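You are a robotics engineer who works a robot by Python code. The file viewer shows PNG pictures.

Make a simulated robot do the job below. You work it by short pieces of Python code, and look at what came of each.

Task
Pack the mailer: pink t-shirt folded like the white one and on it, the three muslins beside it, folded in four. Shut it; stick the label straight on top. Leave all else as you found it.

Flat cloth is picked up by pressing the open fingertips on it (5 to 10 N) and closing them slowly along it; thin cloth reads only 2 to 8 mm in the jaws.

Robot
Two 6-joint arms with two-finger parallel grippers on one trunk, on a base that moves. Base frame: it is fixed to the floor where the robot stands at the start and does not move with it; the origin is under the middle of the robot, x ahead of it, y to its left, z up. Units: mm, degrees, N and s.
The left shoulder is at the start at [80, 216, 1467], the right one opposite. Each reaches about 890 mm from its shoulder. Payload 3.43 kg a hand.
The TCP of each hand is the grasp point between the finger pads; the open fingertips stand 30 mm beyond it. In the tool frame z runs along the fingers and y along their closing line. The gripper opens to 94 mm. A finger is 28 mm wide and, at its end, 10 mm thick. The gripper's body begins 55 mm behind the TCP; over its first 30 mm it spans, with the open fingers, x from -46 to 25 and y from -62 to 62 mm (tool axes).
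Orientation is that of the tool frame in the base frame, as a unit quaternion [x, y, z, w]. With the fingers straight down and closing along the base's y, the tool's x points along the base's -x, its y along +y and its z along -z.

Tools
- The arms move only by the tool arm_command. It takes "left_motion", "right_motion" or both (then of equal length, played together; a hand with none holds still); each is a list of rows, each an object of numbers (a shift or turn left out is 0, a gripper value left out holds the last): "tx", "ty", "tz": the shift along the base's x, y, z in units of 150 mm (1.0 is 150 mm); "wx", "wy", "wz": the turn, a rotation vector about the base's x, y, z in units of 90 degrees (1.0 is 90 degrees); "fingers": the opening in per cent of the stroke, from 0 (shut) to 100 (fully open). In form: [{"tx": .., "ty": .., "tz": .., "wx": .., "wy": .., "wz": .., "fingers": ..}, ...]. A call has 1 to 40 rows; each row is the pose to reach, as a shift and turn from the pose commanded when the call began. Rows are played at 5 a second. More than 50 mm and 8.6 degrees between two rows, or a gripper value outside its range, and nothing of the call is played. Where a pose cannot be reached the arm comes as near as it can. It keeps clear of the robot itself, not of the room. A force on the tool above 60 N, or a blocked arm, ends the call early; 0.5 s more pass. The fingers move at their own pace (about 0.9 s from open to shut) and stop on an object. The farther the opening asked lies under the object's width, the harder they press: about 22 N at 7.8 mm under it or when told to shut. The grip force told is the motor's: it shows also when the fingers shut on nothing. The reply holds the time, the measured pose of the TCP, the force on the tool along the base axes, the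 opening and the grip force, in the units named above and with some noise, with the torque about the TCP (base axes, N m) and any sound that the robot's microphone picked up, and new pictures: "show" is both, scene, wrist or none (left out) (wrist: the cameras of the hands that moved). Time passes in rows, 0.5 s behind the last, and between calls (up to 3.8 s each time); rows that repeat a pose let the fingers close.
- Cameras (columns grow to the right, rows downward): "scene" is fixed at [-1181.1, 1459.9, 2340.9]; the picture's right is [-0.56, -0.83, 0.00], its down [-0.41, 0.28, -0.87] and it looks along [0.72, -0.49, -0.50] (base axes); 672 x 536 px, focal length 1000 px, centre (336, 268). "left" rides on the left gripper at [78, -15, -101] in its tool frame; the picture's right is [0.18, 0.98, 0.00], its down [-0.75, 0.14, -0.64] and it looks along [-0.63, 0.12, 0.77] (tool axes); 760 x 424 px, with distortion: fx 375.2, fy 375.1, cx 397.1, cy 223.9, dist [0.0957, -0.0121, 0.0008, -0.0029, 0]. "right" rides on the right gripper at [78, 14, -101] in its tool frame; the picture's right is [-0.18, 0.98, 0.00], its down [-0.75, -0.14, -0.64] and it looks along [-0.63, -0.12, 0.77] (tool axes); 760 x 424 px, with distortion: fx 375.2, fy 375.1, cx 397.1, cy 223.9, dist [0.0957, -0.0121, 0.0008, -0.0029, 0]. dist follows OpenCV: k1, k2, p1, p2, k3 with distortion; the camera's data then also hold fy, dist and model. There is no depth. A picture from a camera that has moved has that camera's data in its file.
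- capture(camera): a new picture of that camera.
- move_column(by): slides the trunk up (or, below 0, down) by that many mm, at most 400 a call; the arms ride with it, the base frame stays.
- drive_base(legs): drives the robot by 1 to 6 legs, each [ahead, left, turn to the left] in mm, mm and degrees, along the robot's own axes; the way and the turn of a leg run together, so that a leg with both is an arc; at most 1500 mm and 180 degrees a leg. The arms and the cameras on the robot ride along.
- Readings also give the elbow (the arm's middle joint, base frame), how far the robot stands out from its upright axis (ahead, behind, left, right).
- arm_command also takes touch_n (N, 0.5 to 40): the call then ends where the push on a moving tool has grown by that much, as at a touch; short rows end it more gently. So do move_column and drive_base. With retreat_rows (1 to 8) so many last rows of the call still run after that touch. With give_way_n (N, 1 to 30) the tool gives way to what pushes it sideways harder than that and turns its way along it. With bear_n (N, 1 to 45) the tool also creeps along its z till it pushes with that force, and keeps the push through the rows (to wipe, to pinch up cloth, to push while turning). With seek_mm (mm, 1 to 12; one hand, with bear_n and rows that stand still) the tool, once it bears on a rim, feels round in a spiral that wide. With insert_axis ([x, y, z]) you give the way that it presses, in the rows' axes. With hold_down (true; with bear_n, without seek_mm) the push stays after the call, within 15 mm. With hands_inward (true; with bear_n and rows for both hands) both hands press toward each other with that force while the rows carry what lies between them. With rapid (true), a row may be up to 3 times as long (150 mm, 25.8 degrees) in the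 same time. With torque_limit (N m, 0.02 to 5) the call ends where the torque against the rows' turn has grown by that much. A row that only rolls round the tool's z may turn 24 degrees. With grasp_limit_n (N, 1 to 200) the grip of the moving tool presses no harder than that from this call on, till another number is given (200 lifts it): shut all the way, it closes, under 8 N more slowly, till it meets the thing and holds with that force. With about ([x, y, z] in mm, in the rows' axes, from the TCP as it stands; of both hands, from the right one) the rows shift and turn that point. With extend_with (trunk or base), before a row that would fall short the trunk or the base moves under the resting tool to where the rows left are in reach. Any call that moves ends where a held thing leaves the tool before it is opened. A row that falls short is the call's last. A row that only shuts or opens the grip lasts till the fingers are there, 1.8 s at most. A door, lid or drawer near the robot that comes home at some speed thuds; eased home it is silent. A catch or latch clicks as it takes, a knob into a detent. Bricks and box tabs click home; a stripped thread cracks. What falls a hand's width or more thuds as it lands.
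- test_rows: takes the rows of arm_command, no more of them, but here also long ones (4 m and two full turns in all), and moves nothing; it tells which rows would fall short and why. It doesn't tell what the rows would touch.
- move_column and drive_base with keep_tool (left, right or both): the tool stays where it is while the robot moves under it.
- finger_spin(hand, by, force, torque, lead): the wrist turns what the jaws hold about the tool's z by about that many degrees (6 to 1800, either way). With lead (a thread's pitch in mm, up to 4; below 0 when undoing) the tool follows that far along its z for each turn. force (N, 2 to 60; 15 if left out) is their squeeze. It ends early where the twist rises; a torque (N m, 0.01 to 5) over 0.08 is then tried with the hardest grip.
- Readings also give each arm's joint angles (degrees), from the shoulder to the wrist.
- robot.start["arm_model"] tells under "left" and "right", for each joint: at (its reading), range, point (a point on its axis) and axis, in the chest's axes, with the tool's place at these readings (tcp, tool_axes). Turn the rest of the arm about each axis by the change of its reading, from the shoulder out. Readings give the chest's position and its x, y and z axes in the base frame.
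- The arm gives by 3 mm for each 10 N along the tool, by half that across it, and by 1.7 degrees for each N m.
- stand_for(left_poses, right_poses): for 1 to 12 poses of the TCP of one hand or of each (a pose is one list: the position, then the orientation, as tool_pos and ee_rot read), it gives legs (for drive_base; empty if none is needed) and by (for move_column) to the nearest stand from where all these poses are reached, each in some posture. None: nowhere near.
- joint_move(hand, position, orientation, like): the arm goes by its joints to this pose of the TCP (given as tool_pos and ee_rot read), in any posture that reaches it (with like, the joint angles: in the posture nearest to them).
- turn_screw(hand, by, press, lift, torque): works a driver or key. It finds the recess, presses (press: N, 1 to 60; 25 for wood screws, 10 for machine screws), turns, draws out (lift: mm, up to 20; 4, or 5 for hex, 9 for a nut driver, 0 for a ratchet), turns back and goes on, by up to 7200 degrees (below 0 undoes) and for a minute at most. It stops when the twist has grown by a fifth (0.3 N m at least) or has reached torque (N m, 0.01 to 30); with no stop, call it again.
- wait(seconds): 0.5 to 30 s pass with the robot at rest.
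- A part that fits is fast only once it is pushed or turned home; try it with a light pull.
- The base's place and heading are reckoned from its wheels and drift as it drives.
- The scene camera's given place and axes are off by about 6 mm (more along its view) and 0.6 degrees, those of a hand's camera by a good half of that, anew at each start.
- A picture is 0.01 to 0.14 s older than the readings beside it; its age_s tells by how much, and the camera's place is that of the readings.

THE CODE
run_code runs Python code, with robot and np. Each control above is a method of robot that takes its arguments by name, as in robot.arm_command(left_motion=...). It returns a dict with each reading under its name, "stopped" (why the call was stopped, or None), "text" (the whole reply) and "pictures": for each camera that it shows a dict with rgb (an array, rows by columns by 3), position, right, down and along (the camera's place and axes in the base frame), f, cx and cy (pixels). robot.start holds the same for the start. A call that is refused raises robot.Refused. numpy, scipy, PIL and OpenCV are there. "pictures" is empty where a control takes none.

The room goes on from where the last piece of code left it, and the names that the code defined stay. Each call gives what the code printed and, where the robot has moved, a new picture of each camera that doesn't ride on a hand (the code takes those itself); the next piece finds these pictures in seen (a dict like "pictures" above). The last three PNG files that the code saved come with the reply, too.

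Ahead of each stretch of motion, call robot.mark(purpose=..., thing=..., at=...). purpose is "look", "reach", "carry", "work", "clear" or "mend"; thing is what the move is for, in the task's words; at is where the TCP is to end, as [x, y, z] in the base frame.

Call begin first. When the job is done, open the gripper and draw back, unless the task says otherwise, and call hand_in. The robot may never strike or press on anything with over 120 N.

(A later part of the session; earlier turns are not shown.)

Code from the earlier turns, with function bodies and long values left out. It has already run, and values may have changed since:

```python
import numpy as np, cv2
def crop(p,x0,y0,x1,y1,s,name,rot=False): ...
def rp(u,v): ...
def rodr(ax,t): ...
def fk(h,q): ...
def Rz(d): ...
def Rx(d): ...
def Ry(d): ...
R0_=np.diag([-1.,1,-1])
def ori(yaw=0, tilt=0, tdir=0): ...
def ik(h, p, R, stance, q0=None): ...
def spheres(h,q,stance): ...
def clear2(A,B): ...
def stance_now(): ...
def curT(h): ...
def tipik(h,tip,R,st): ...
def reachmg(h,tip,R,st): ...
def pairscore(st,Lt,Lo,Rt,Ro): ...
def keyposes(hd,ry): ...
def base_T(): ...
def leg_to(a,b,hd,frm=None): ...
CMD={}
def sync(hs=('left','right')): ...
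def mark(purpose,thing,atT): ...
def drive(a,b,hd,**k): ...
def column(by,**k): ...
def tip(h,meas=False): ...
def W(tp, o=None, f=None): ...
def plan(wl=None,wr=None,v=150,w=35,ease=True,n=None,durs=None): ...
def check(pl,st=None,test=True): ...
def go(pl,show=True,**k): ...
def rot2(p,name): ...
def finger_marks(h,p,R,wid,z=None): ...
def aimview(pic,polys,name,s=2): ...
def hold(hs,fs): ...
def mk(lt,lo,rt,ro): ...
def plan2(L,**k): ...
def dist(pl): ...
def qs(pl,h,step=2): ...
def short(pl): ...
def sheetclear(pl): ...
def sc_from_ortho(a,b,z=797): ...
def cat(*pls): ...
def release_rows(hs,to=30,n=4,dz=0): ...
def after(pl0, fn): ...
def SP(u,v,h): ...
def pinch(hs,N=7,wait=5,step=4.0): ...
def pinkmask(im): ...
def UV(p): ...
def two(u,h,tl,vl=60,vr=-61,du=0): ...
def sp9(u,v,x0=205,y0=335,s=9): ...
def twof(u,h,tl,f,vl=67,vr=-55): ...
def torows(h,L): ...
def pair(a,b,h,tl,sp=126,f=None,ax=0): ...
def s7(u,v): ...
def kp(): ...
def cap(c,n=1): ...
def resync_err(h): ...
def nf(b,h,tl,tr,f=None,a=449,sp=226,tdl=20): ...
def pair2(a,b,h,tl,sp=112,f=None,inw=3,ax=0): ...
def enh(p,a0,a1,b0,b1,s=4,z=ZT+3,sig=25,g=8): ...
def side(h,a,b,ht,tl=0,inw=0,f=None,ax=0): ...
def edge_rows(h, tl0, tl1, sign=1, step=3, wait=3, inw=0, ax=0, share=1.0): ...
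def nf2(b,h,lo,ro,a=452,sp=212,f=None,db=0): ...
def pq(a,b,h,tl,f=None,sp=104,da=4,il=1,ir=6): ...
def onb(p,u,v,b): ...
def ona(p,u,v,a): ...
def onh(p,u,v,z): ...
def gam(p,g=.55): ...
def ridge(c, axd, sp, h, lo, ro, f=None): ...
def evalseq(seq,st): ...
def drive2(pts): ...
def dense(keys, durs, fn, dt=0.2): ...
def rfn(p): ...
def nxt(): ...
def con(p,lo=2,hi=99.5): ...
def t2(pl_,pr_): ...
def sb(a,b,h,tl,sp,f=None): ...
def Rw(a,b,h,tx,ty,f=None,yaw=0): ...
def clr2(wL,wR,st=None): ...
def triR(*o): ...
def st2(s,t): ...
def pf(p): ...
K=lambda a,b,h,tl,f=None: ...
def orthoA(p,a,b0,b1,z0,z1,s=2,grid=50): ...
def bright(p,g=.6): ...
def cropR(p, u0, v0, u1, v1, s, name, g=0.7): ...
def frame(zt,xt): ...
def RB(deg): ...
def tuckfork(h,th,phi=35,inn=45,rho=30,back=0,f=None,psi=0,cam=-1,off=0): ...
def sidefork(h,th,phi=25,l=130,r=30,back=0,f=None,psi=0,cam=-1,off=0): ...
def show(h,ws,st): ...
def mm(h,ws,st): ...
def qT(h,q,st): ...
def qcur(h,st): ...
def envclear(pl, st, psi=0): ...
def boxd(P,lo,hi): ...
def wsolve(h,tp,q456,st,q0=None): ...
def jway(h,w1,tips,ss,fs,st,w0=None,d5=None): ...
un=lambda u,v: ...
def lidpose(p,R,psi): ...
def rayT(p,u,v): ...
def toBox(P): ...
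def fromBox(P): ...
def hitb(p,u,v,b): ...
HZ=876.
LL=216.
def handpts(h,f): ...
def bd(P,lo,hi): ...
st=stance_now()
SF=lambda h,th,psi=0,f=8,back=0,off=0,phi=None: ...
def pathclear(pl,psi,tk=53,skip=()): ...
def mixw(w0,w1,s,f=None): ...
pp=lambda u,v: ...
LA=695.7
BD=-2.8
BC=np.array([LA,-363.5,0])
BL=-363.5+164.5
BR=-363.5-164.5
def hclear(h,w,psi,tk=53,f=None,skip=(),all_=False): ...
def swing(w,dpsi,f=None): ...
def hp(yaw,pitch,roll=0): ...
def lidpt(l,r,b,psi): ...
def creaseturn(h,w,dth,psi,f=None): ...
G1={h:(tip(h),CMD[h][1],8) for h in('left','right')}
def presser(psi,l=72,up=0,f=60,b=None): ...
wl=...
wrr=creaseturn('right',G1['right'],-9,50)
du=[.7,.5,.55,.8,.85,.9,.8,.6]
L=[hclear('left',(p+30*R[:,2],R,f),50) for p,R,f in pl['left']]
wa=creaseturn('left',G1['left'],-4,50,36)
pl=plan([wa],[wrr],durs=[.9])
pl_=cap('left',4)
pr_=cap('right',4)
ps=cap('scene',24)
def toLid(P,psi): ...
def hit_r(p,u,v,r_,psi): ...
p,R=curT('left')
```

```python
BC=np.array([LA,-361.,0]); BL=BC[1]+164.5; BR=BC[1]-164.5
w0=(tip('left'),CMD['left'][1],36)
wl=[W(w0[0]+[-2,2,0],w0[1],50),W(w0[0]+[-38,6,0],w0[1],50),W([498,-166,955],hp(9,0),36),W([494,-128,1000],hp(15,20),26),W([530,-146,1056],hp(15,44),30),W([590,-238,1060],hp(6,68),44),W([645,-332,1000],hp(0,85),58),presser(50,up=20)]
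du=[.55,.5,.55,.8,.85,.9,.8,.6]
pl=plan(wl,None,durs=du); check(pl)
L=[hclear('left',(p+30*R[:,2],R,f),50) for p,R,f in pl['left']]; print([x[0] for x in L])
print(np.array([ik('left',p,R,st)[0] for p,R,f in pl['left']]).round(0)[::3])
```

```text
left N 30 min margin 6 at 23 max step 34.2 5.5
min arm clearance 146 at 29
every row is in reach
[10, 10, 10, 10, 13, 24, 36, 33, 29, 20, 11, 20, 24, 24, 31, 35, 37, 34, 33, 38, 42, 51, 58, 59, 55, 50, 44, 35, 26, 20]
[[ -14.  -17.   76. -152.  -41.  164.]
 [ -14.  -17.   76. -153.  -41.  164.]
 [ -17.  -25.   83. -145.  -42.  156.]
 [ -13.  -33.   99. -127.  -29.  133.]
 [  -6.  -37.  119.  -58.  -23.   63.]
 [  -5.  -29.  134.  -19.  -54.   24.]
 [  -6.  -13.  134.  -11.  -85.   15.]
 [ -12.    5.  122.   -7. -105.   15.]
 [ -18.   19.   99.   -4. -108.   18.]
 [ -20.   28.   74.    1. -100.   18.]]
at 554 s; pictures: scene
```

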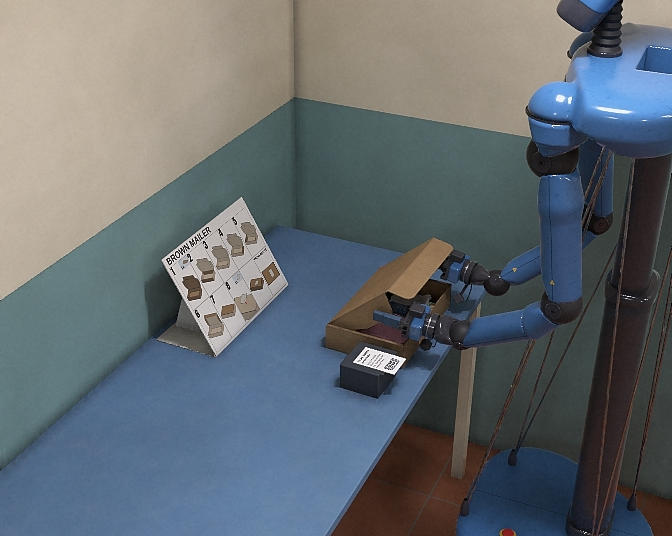

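```python
mark('reach','mailer lid: top, near the hinge',pl['left'][-1][0])
r=go(pl)
pl_=cap('left',4); pr_=cap('right',4); ps=cap('scene',12)
rot2(bright(pl_,.8),'/tmp/l.png'); rot2(bright(pr_,.7),'/tmp/r.png'); crop(bright(ps,.8),305,200,485,380,6,'/tmp/s.png')
```

```text
t 561.1 stopped None base [266.3, -293.7, 30.9] chest [267.9, -294.1, 1472.7]
  left T [ 667.5 -360.   970. ] F [ 2.9  0.5 -0.2] w 59.8 gf 0.0 q [-20.8, 31.7, 0.0, 63.3, -0.1, -95.1, 17.1]
  right T [ 532.4 -516.6  952.2] F [-0.5  1.8  3. ] w 6.6 gf 22.0 q [-30.9, -16.0, 0.0, 76.7, -131.4, -49.9, 140.0]
  >> ["left joints allow a turn about the tool's z of: [190.0, -150.0]"]
at 561 s; pictures: scene, l.png, r.png, s.png
```

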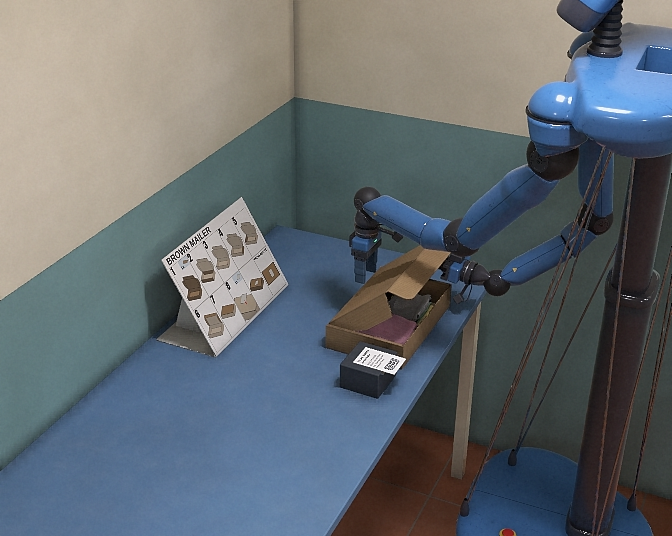

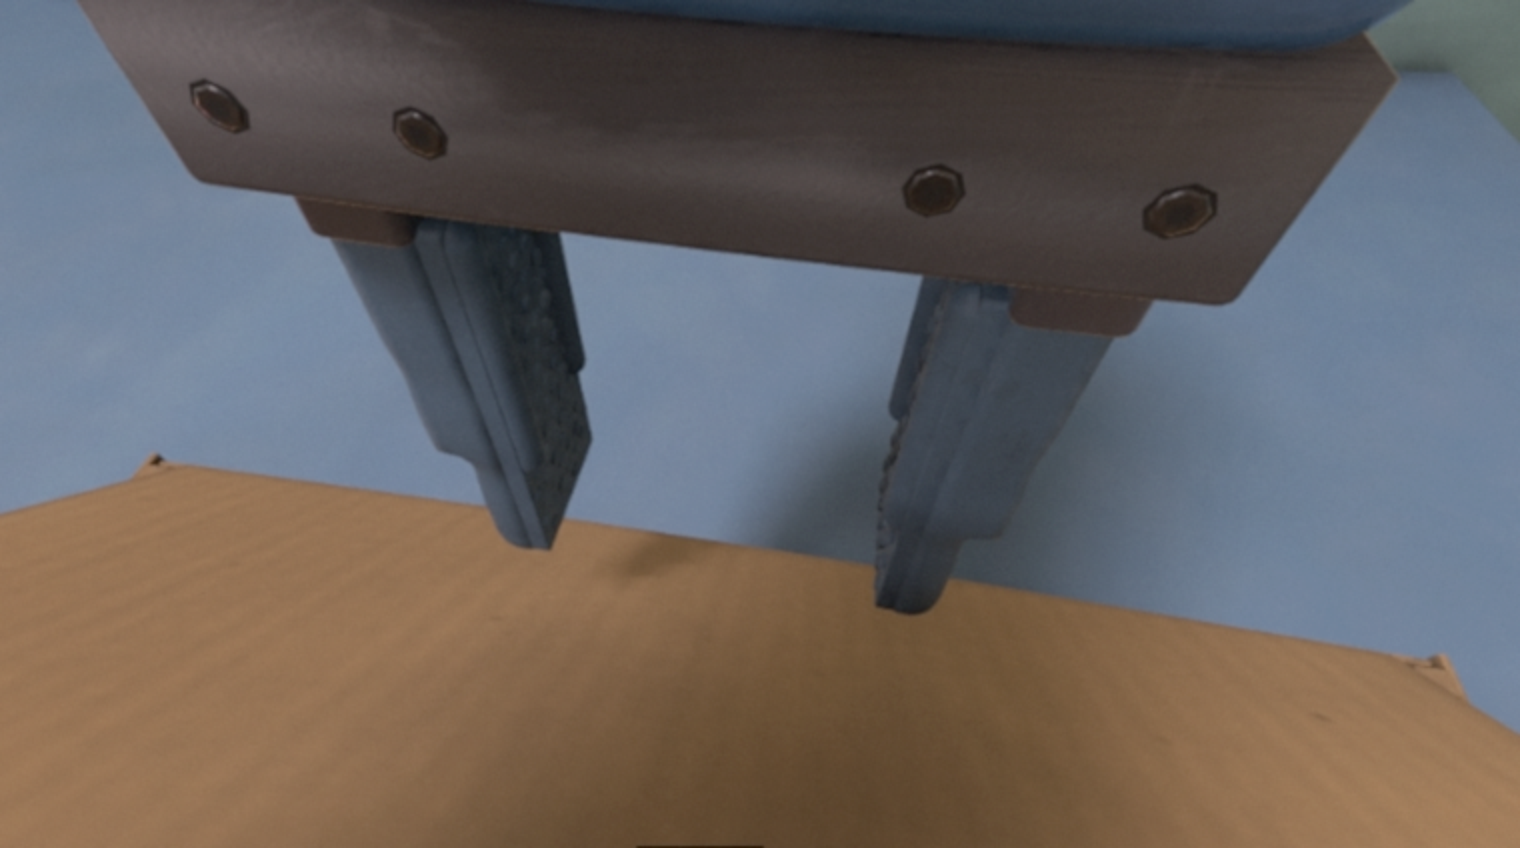

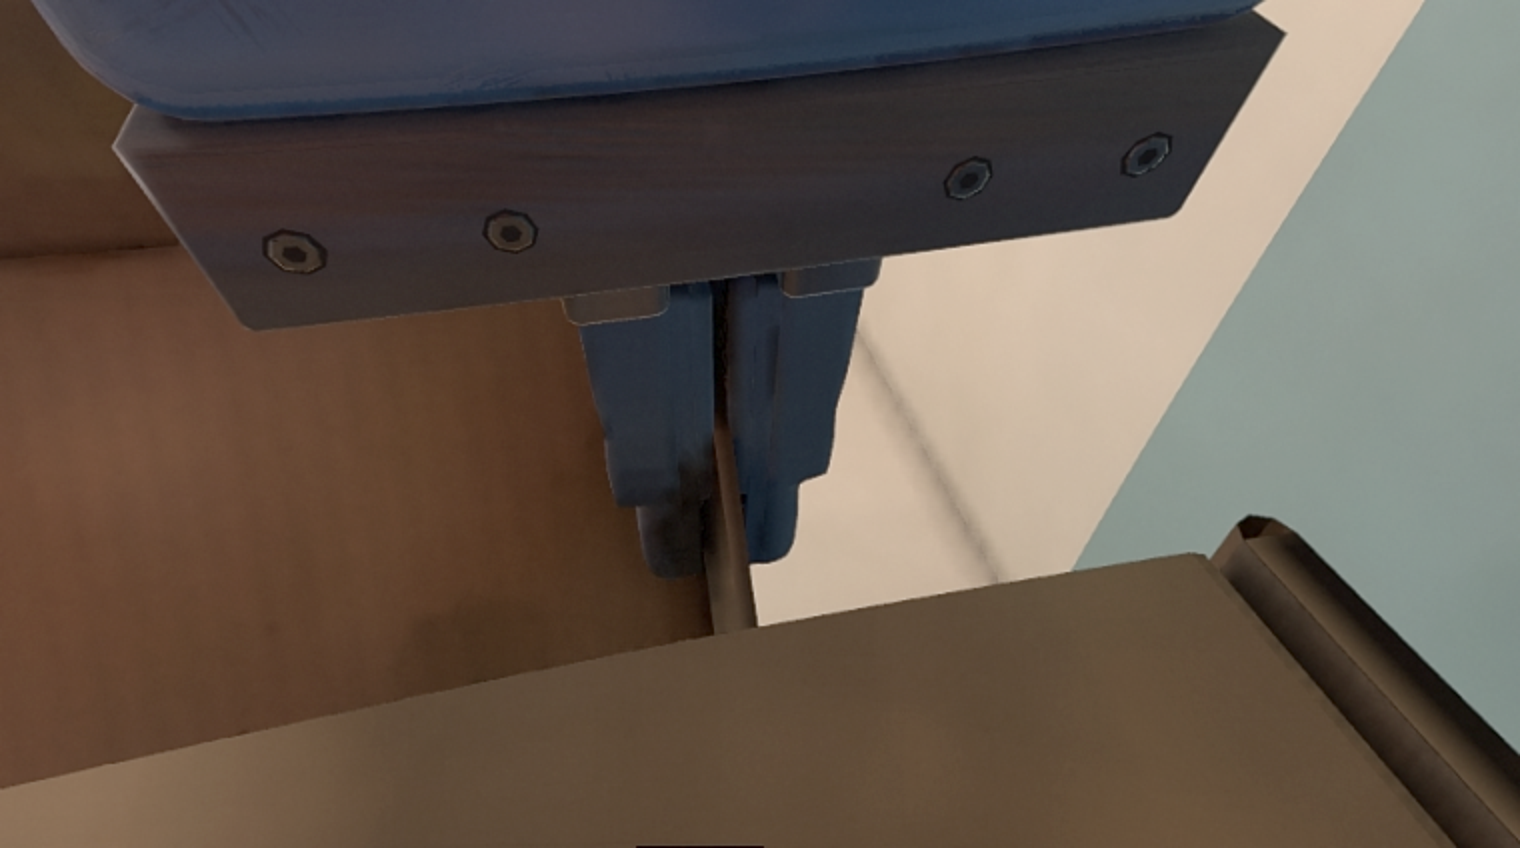

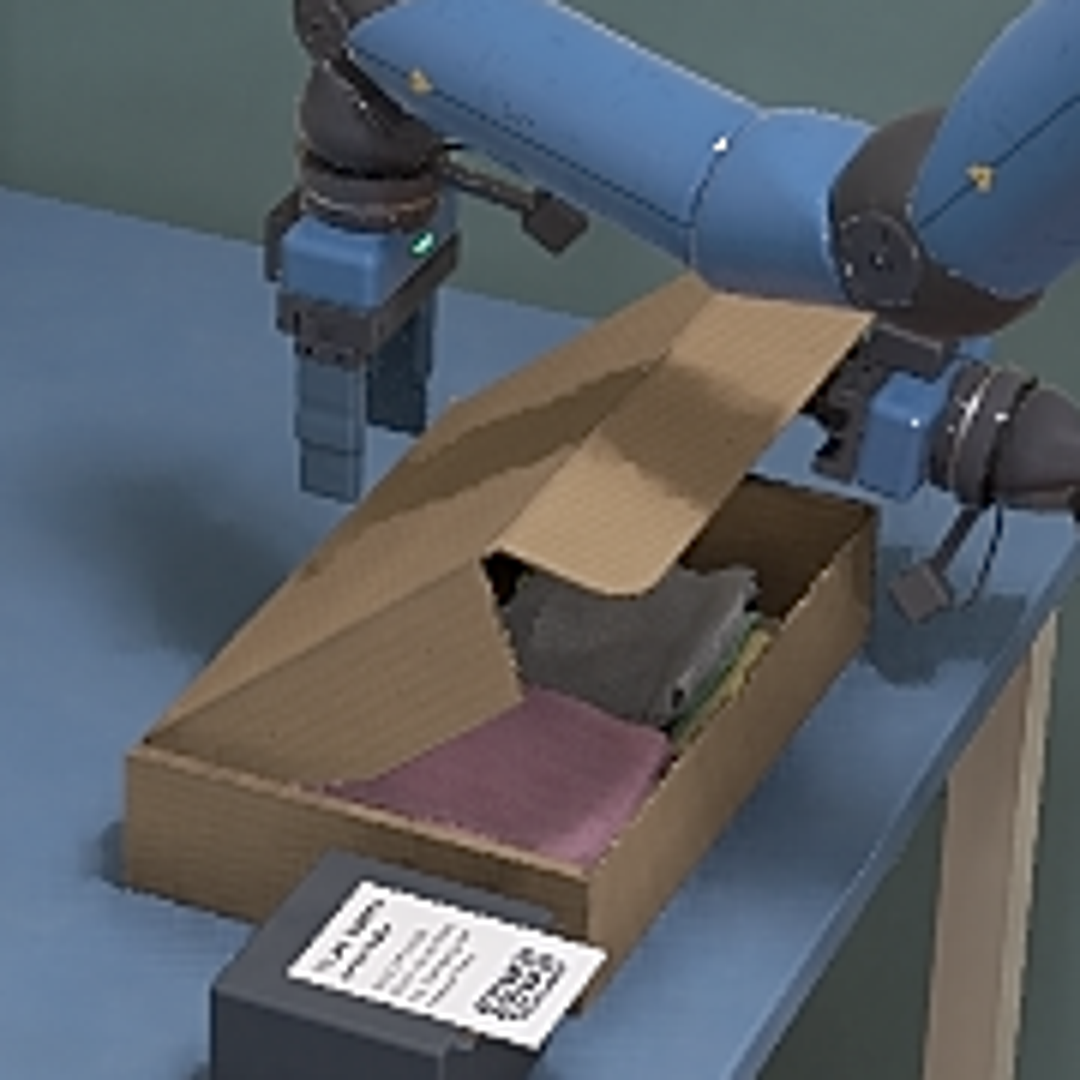

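```python
for zz in (873,876):
    A_=onh(pl_,152,456,zz); B_=onh(pl_,1444,657,zz); print(zz,A_.round(1),B_.round(1),np.linalg.norm(A_-B_).round(1),((A_+B_)/2).round(1),np.degrees(np.arctan2(-(A_-B_)[0],(A_-B_)[1])).round(2))
print([onh(pl_,u,v,877.5).round(1) for u,v in[(180,463),(700,539),(1400,657)]])
def hit_l(p,u,v,psi,r_=-1.5):
    return hit_r(p,u,v,r_,psi).round(1)
print('lid side edges',hit_l(pl_,0,513,50),hit_l(pl_,130,478,50),hit_l(pl_,1519,735,50),hit_l(pl_,1470,705,50))
```

```text
873 [ 706.5 -174.6  873. ] [ 692.1 -537.9  873. ] 363.6 [ 699.3 -356.3  873. ] -2.27
876 [ 704.7 -177.6  876. ] [ 690.5 -535.4  876. ] 358.1 [ 697.6 -356.5  876. ] -2.27
[array([ 702.4, -188.5,  877.5]), array([ 695.5, -349. ,  877.5]), array([ 688.1, -524.4,  877.5])]
lid side edges [   1.5 -191.1   52.6] [   1.5 -192.4   22.2] [   1.5 -524.7   31.9] [   1.5 -523.8   21.6]
at 561 s; pictures: none, as the robot has not moved
```

```python
LA=696.; BD=-2.3; BC=np.array([LA,-357.,0]); BL=BC[1]+165.5; BR=BC[1]-165.5; HZ=877.; WT=875.
pl=plan([presser(50,up=6),presser(50,up=-5)],None,durs=[.6,.8]); check(pl)
mark('reach','mailer lid: top, near the hinge',presser(50)[0]+[0,0,30])
r=go(pl,touch_n=5)
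print(tip('left',True),toLid(tip('left',True)-Rz(BD)@np.array([14.,0,0]),50).round(1))
pl_=cap('left',4); rot2(bright(pl_,.8),'/tmp/l.png')
```

```text
left N 9 min margin 20 at 0 max step 4.3 0.2
min arm clearance 131 at 8
every row is in reach
t 563.4 stopped stopped in row 9 (left hand): the force on the tool changed by as much as was asked; the commanded pose now lies on the row's line, as far along as the tool got base [266.3, -293.7, 30.9] chest [268.3, -293.8, 1472.6]
  left T [ 655.6 -355.9  955.6] F [ 2.  -0.3 -0.3] w 59.8 gf 0.3 q [-20.9, 29.2, 0.0, 65.0, -0.1, -94.2, 17.7]
  right T [ 532.2 -516.6  951.9] F [-0.3  2.1  0.6] w 6.6 gf 21.6 q [-30.9, -16.1, 0.0, 76.7, -131.6, -49.9, 140.2]
  >> ["left joints allow a turn about the tool's z of: [190.0, -150.0]", "stopped in row 9 (left hand): the force on the tool changed by as much as was asked; the commanded pose now lies on the row's line, as far along as the tool got"]
[ 655.6 -355.8  925.6] [   2.3 -357.4   72.9]
at 563 s; pictures: scene, l.png
```

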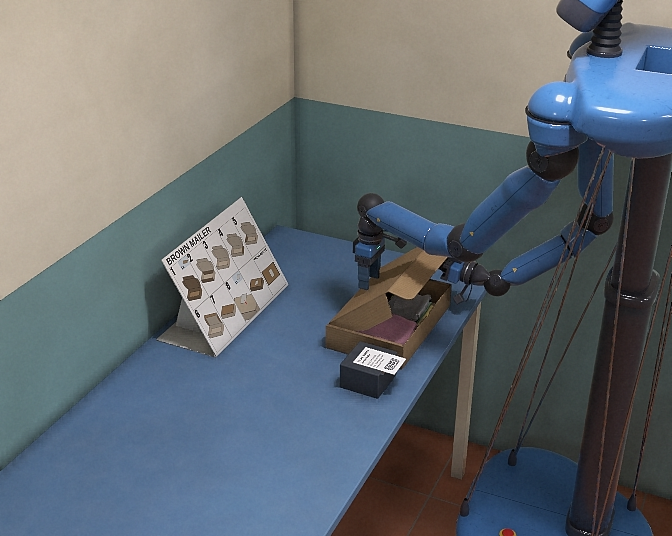

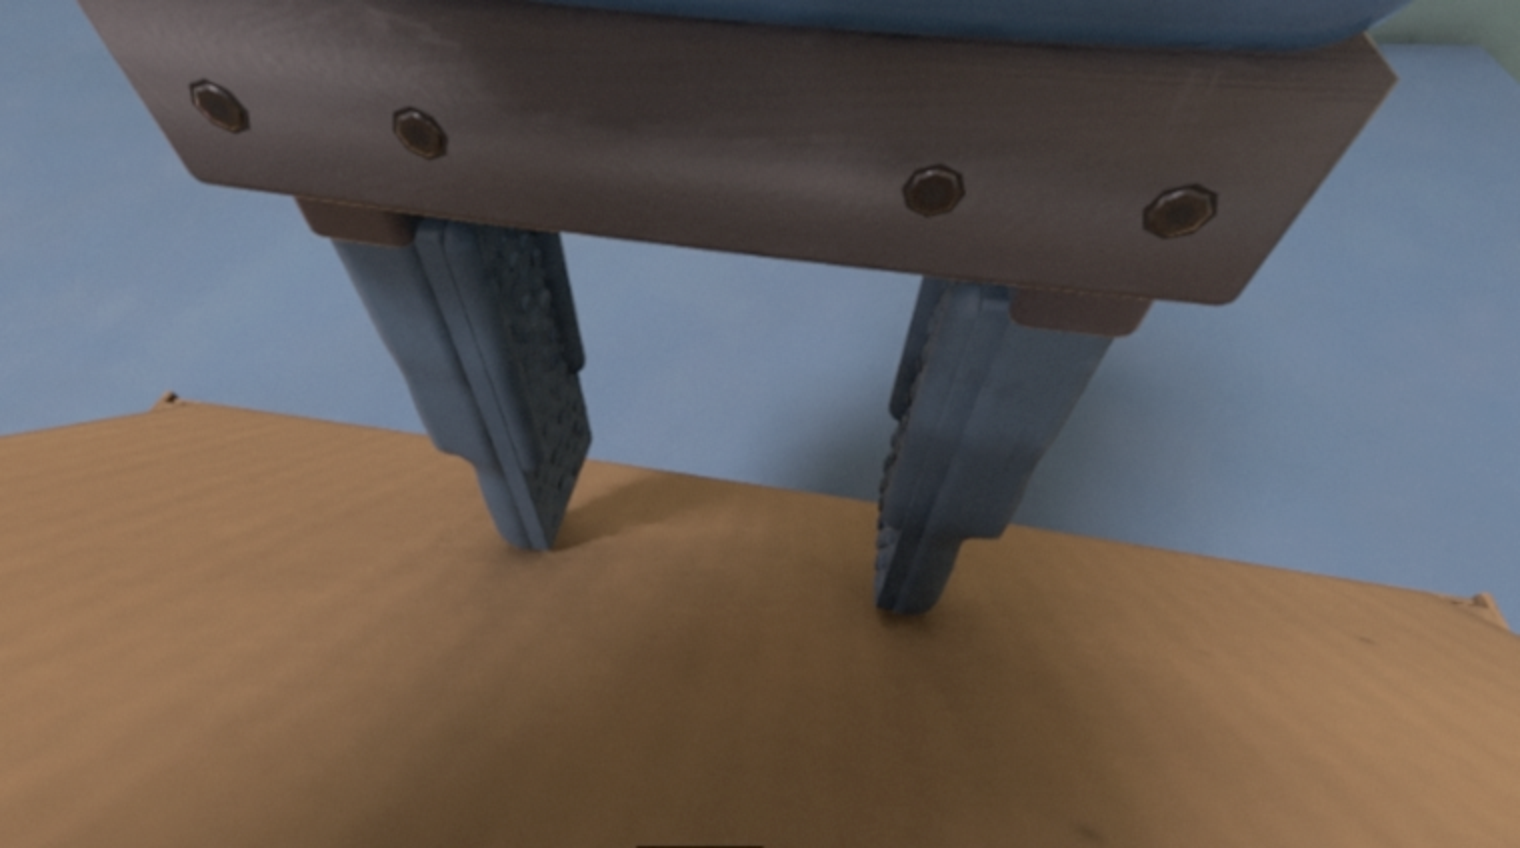

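```python
w0=(tip('right'),CMD['right'][1],8)
wl=[presser(50.6,l=73)]
pl=plan(wl,[W(w0[0]+[-2,0,0],w0[1],40)],durs=[.6]); print(short(pl))
mark('clear','mailer lid: right side flap',pl['right'][-1][0])
r=go(pl)
pl_=cap('left',4); pr_=cap('right',4); ps=cap('scene',12)
rot2(bright(pl_,.8),'/tmp/l.png'); rot2(bright(pr_,.6),'/tmp/r.png'); crop(bright(ps,.8),305,200,485,380,6,'/tmp/s.png')
```

```text
every row is in reach
t 565.0 stopped None base [266.3, -293.7, 30.9] chest [268.6, -293.8, 1472.7]
  left T [ 655.5 -355.7  956. ] F [ 3.7 -0.7  2.5] w 59.8 gf 0.1 q [-20.9, 29.0, 0.0, 65.3, -0.2, -94.3, 18.2]
  right T [ 531.  -517.1  951.6] F [-0.2  2.3  0. ] w 40.2 gf 0.1 q [-30.9, -16.3, 0.0, 76.8, -131.7, -49.8, 140.2]
  >> ["left joints allow a turn about the tool's z of: [190.0, -150.0]", "right joints allow a turn about the tool's z of: [30.0, -310.0]"]
at 565 s; pictures: scene, l.png, r.png, s.png
```

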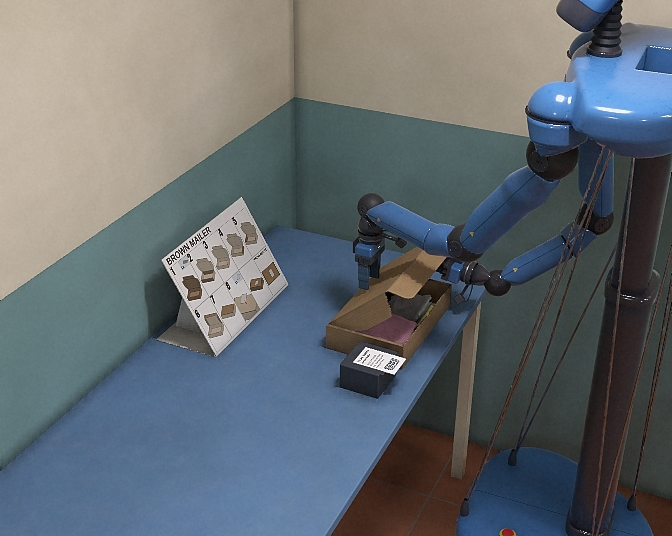

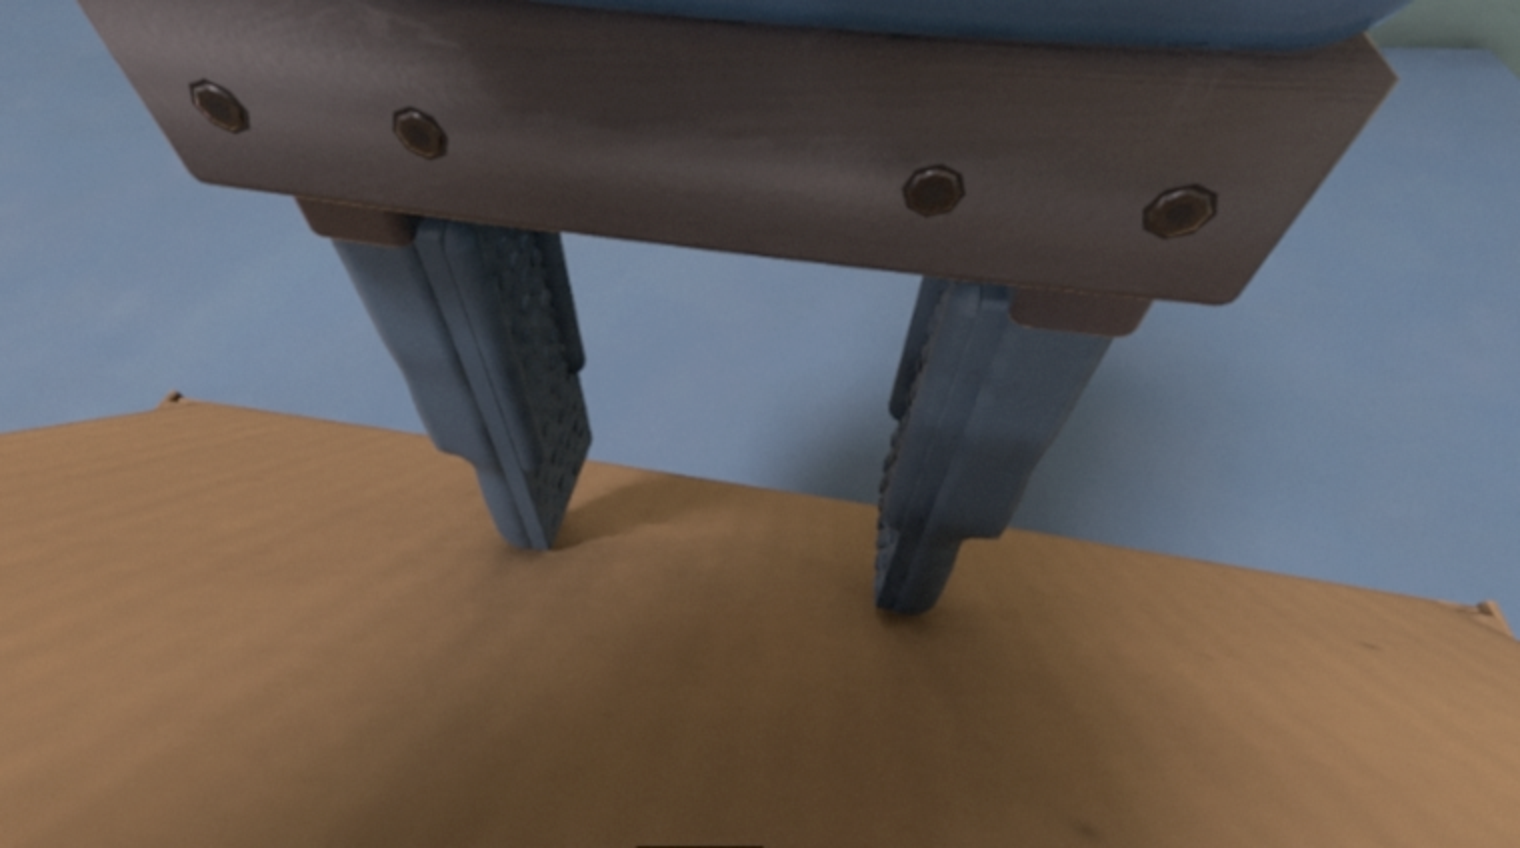

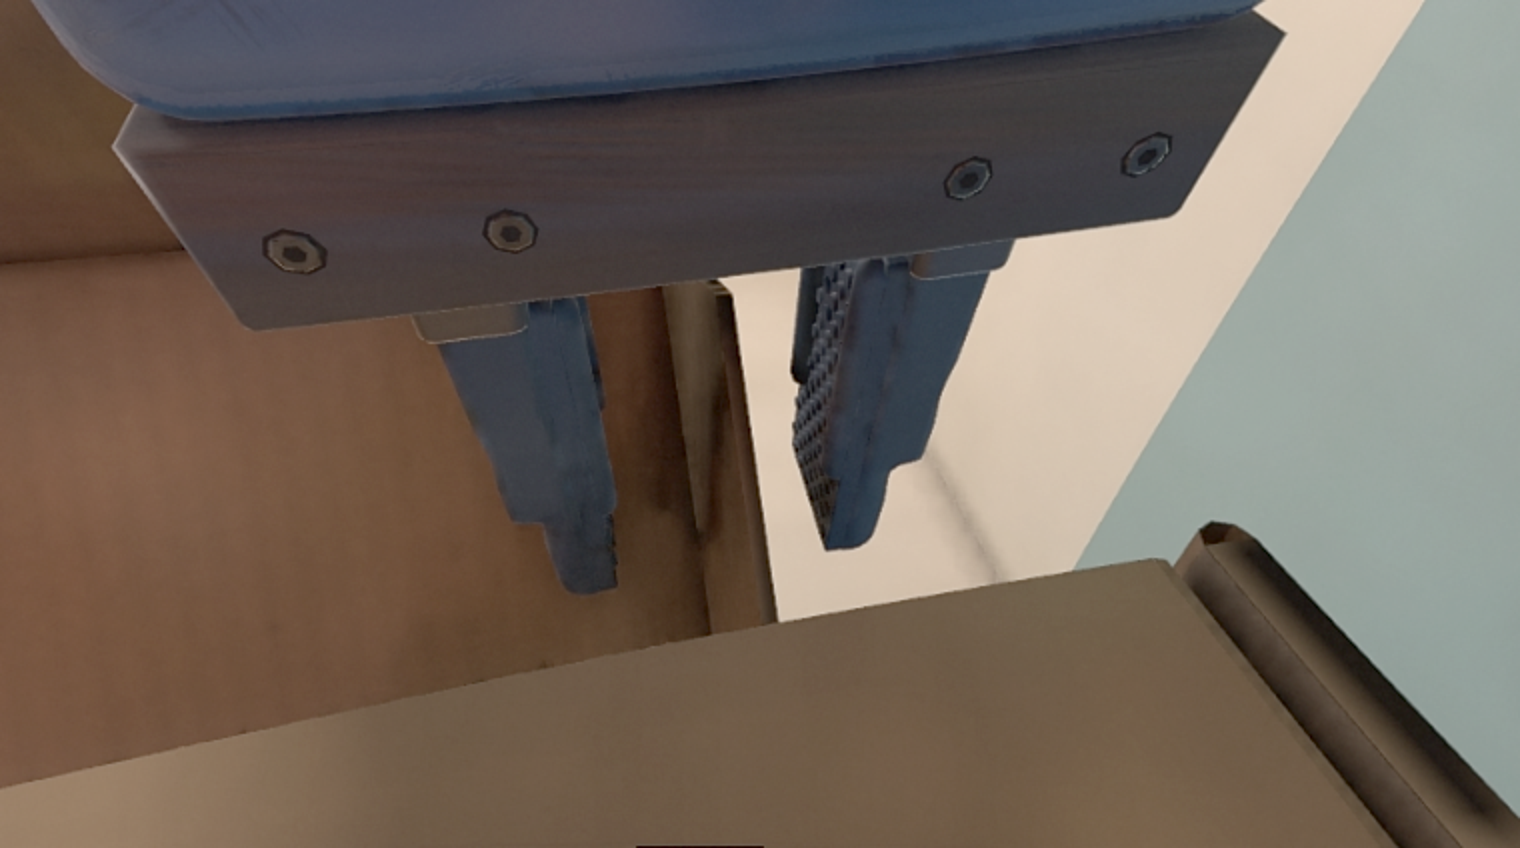

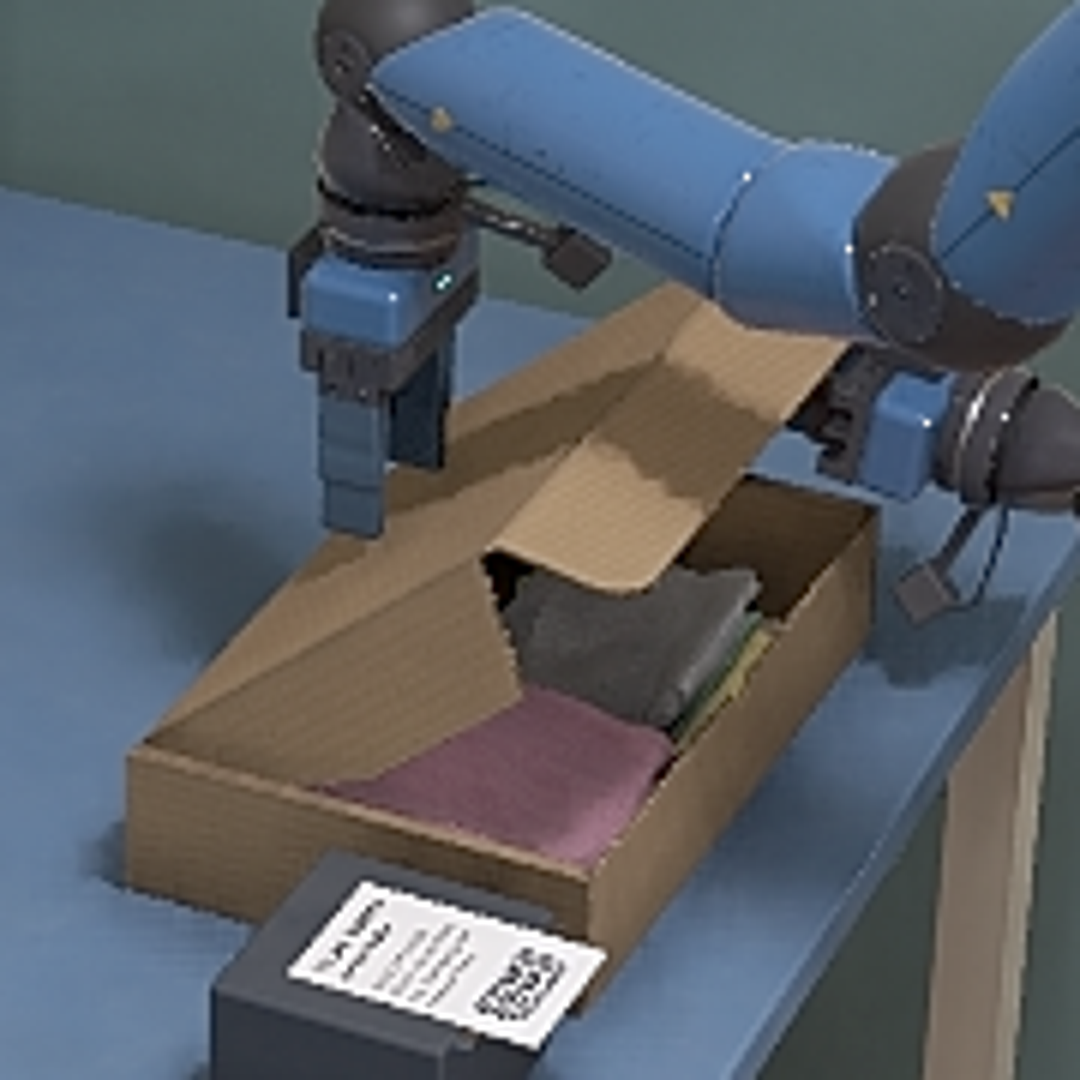

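```python
TP=68; TB=-370
def tuckpt(rho,th,psi,b,out=0):
    c=np.array([LA,b,HZ])+RB(psi)@(np.array([0,0,LL])+RB(th)@np.array([out,0,rho])); return fromBox(c)
def tucker(th,psi,rho=46,out=0,f=30,d=(0,0,0)):
    R=hp(BD,TP); c=tuckpt(rho,th,psi,TB,2+out)+Rz(BD)@np.array(d,float)
    return W(c+14*R[:,0],R,f)
w0=(tip('right'),CMD['right'][1],40)
wr=[W(w0[0]+[-36,-3,0],w0[1],40),W([488,-556,960],hp(-10,0),30),W([482,-596,1000],hp(-14,20),26),W([474,-556,1030],hp(-10,42),30),W([462,-460,1005],hp(-5,60),30),W([452,-385,962],hp(BD,TP),30),tucker(53,69,out=16)]
pss=[50.6,50.6,50.6,55,63,68,69]
wl=[presser(p,l=73) for p in pss]
du=[.5,.55,.8,.8,.8,.7,.5]
pl=plan(wl,wr,durs=du); check(pl)
def psi_of(p,R):
    c=toBox(p+30*R[:,2]-Rz(BD)@np.array([14.,0,0]))-[LA,0,HZ]; return np.degrees(np.arctan2(-c[0],c[2]))+1.4
PSI=[psi_of(p,R) for p,R,f in pl['left']]
print([hclear('right',(p+30*R[:,2],R,f),PSI[i])[0] for i,(p,R,f) in enumerate(pl['right'])]); print(np.round(PSI))
print(np.array([ik('right',p,R,st)[0] for p,R,f in pl['right']]).round(0)[::3])
seq=[(presser(p,l=73),tucker(t,p)) for t,p in((53,69),(70,69),(85,69),(102,69),(104,75.3))]
evalseq(seq,st); print([hclear('right',w[1],p,t,all_=True) for w,(t,p) in zip(seq,((53,69),(70,69),(85,69),(102,69),(104,75.3)))])
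```

```text
left N 25 min margin 21 at 0 max step 2.8 0.0
right N 25 min margin 11 at 13 max step 26.7 5.5
min arm clearance 16 at 24
every row is in reach
[5, 9, 22, 33, 28, 25, 25, 34, 44, 47, 47, 43, 39, 35, 34, 37, 39, 40, 39, 33, 26, 21, 18, 17, 16]
[51. 51. 51. 51. 51. 51. 51. 51. 51. 51. 51. 52. 53. 55. 56. 58. 61. 63.
 64. 66. 67. 68. 69. 69. 69.]
[[ -32.  -17.   77. -130.  -51.  139.]
 [ -40.  -23.   83. -120.  -56.  132.]
 [ -41.  -31.   98. -101.  -53.  115.]
 [ -30.  -37.  119.  -70.  -45.   82.]
 [ -28.  -35.  133.  -38.  -58.   48.]
 [ -34.  -25.  135.  -26.  -80.   40.]
 [ -42.  -14.  128.  -20.  -93.   42.]
 [ -48.   -8.  117.  -17.  -95.   47.]
 [ -54.   -7.  113.  -18.  -93.   53.]]
[ 643. -355.  905.] [ 441. -360.  926.] mg 23 25 cl 18 Lq3,q6 [65. 18.] Rq [-52.  -7. 110. -18. -90.  53.]
[ 643. -355.  905.] [ 449. -360.  916.] mg 23 27 cl 19 Lq3,q6 [65. 18.] Rq [-51.  -6. 107. -18. -88.  52.]
[ 643. -355.  905.] [ 459. -360.  909.] mg 23 29 cl 17 Lq3,q6 [65. 18.] Rq [-50.  -5. 105. -17. -86.  51.]
[ 643. -355.  905.] [ 472. -361.  904.] mg 23 30 cl 15 Lq3,q6 [65. 18.] Rq [-48.  -4. 103. -17. -85.  50.]
[ 640. -355.  897.] [ 471. -361.  881.] mg 24 34 cl 25 Lq3,q6 [64. 18.] Rq [-48.  -4.  99. -17. -81.  51.]
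[{'fing/tuck': 0}, {'fing/tuck': 0}, {'fing/tuck': 1}, {'fing/lid': 24, 'fing/tuck': 0}, {'fing/box': 6, 'fing/lid': 19, 'fing/tuck': 0}]
at 565 s; pictures: scene
```

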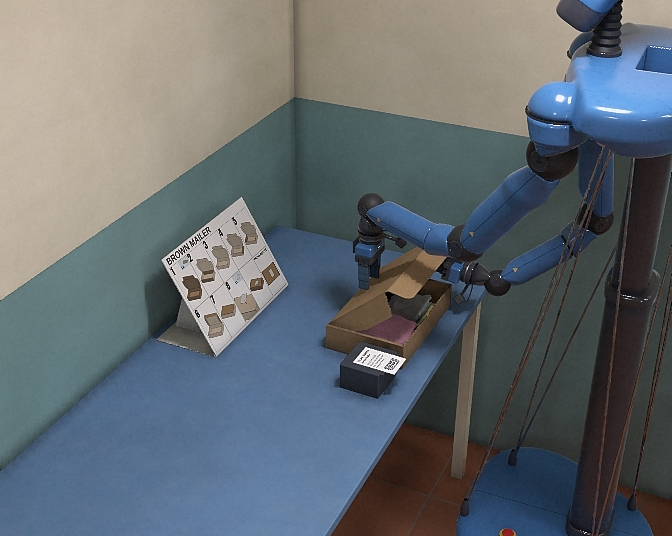

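```python
TP=65; TB=-380
wr[-2]=W([451,-394,962],hp(BD,TP),30); wr[-1]=tucker(53,69,out=16)
pl=plan(wl,wr,durs=du); check(pl)
mark('work','mailer lid: lower it, and reach the tuck flap',pl['right'][-1][0])
r=go(pl)
pl_=cap('left',4); pr_=cap('right',4); ps=cap('scene',12)
rot2(bright(pl_,.8),'/tmp/l.png'); rot2(bright(pr_,.8),'/tmp/r.png'); crop(bright(ps,.8),305,200,485,380,6,'/tmp/s.png')
```

```text
left N 25 min margin 21 at 0 max step 2.8 0.0
right N 25 min margin 11 at 13 max step 26.9 5.5
min arm clearance 26 at 24
every row is in reach
t 570.4 stopped None base [266.3, -293.7, 30.9] chest [268.0, -294.1, 1472.7]
  left T [ 642.8 -355.1  938.2] F [ 2.  -0.1  5.7] w 59.8 gf 0.0 q [-21.2, 27.0, 0.0, 65.4, -0.1, -92.5, 18.6]
  right T [ 418.2 -368.6  967.6] F [-1.2  0.8  0.3] w 29.4 gf 0.0 q [-54.6, -9.9, 0.0, 114.4, -21.1, -89.9, 54.7]
  >> ["left joints allow a turn about the tool's z of: [190.0, -150.0]", "right joints allow a turn about the tool's z of: [90.0, -210.0]"]
at 570 s; pictures: scene, l.png, r.png, s.png
```

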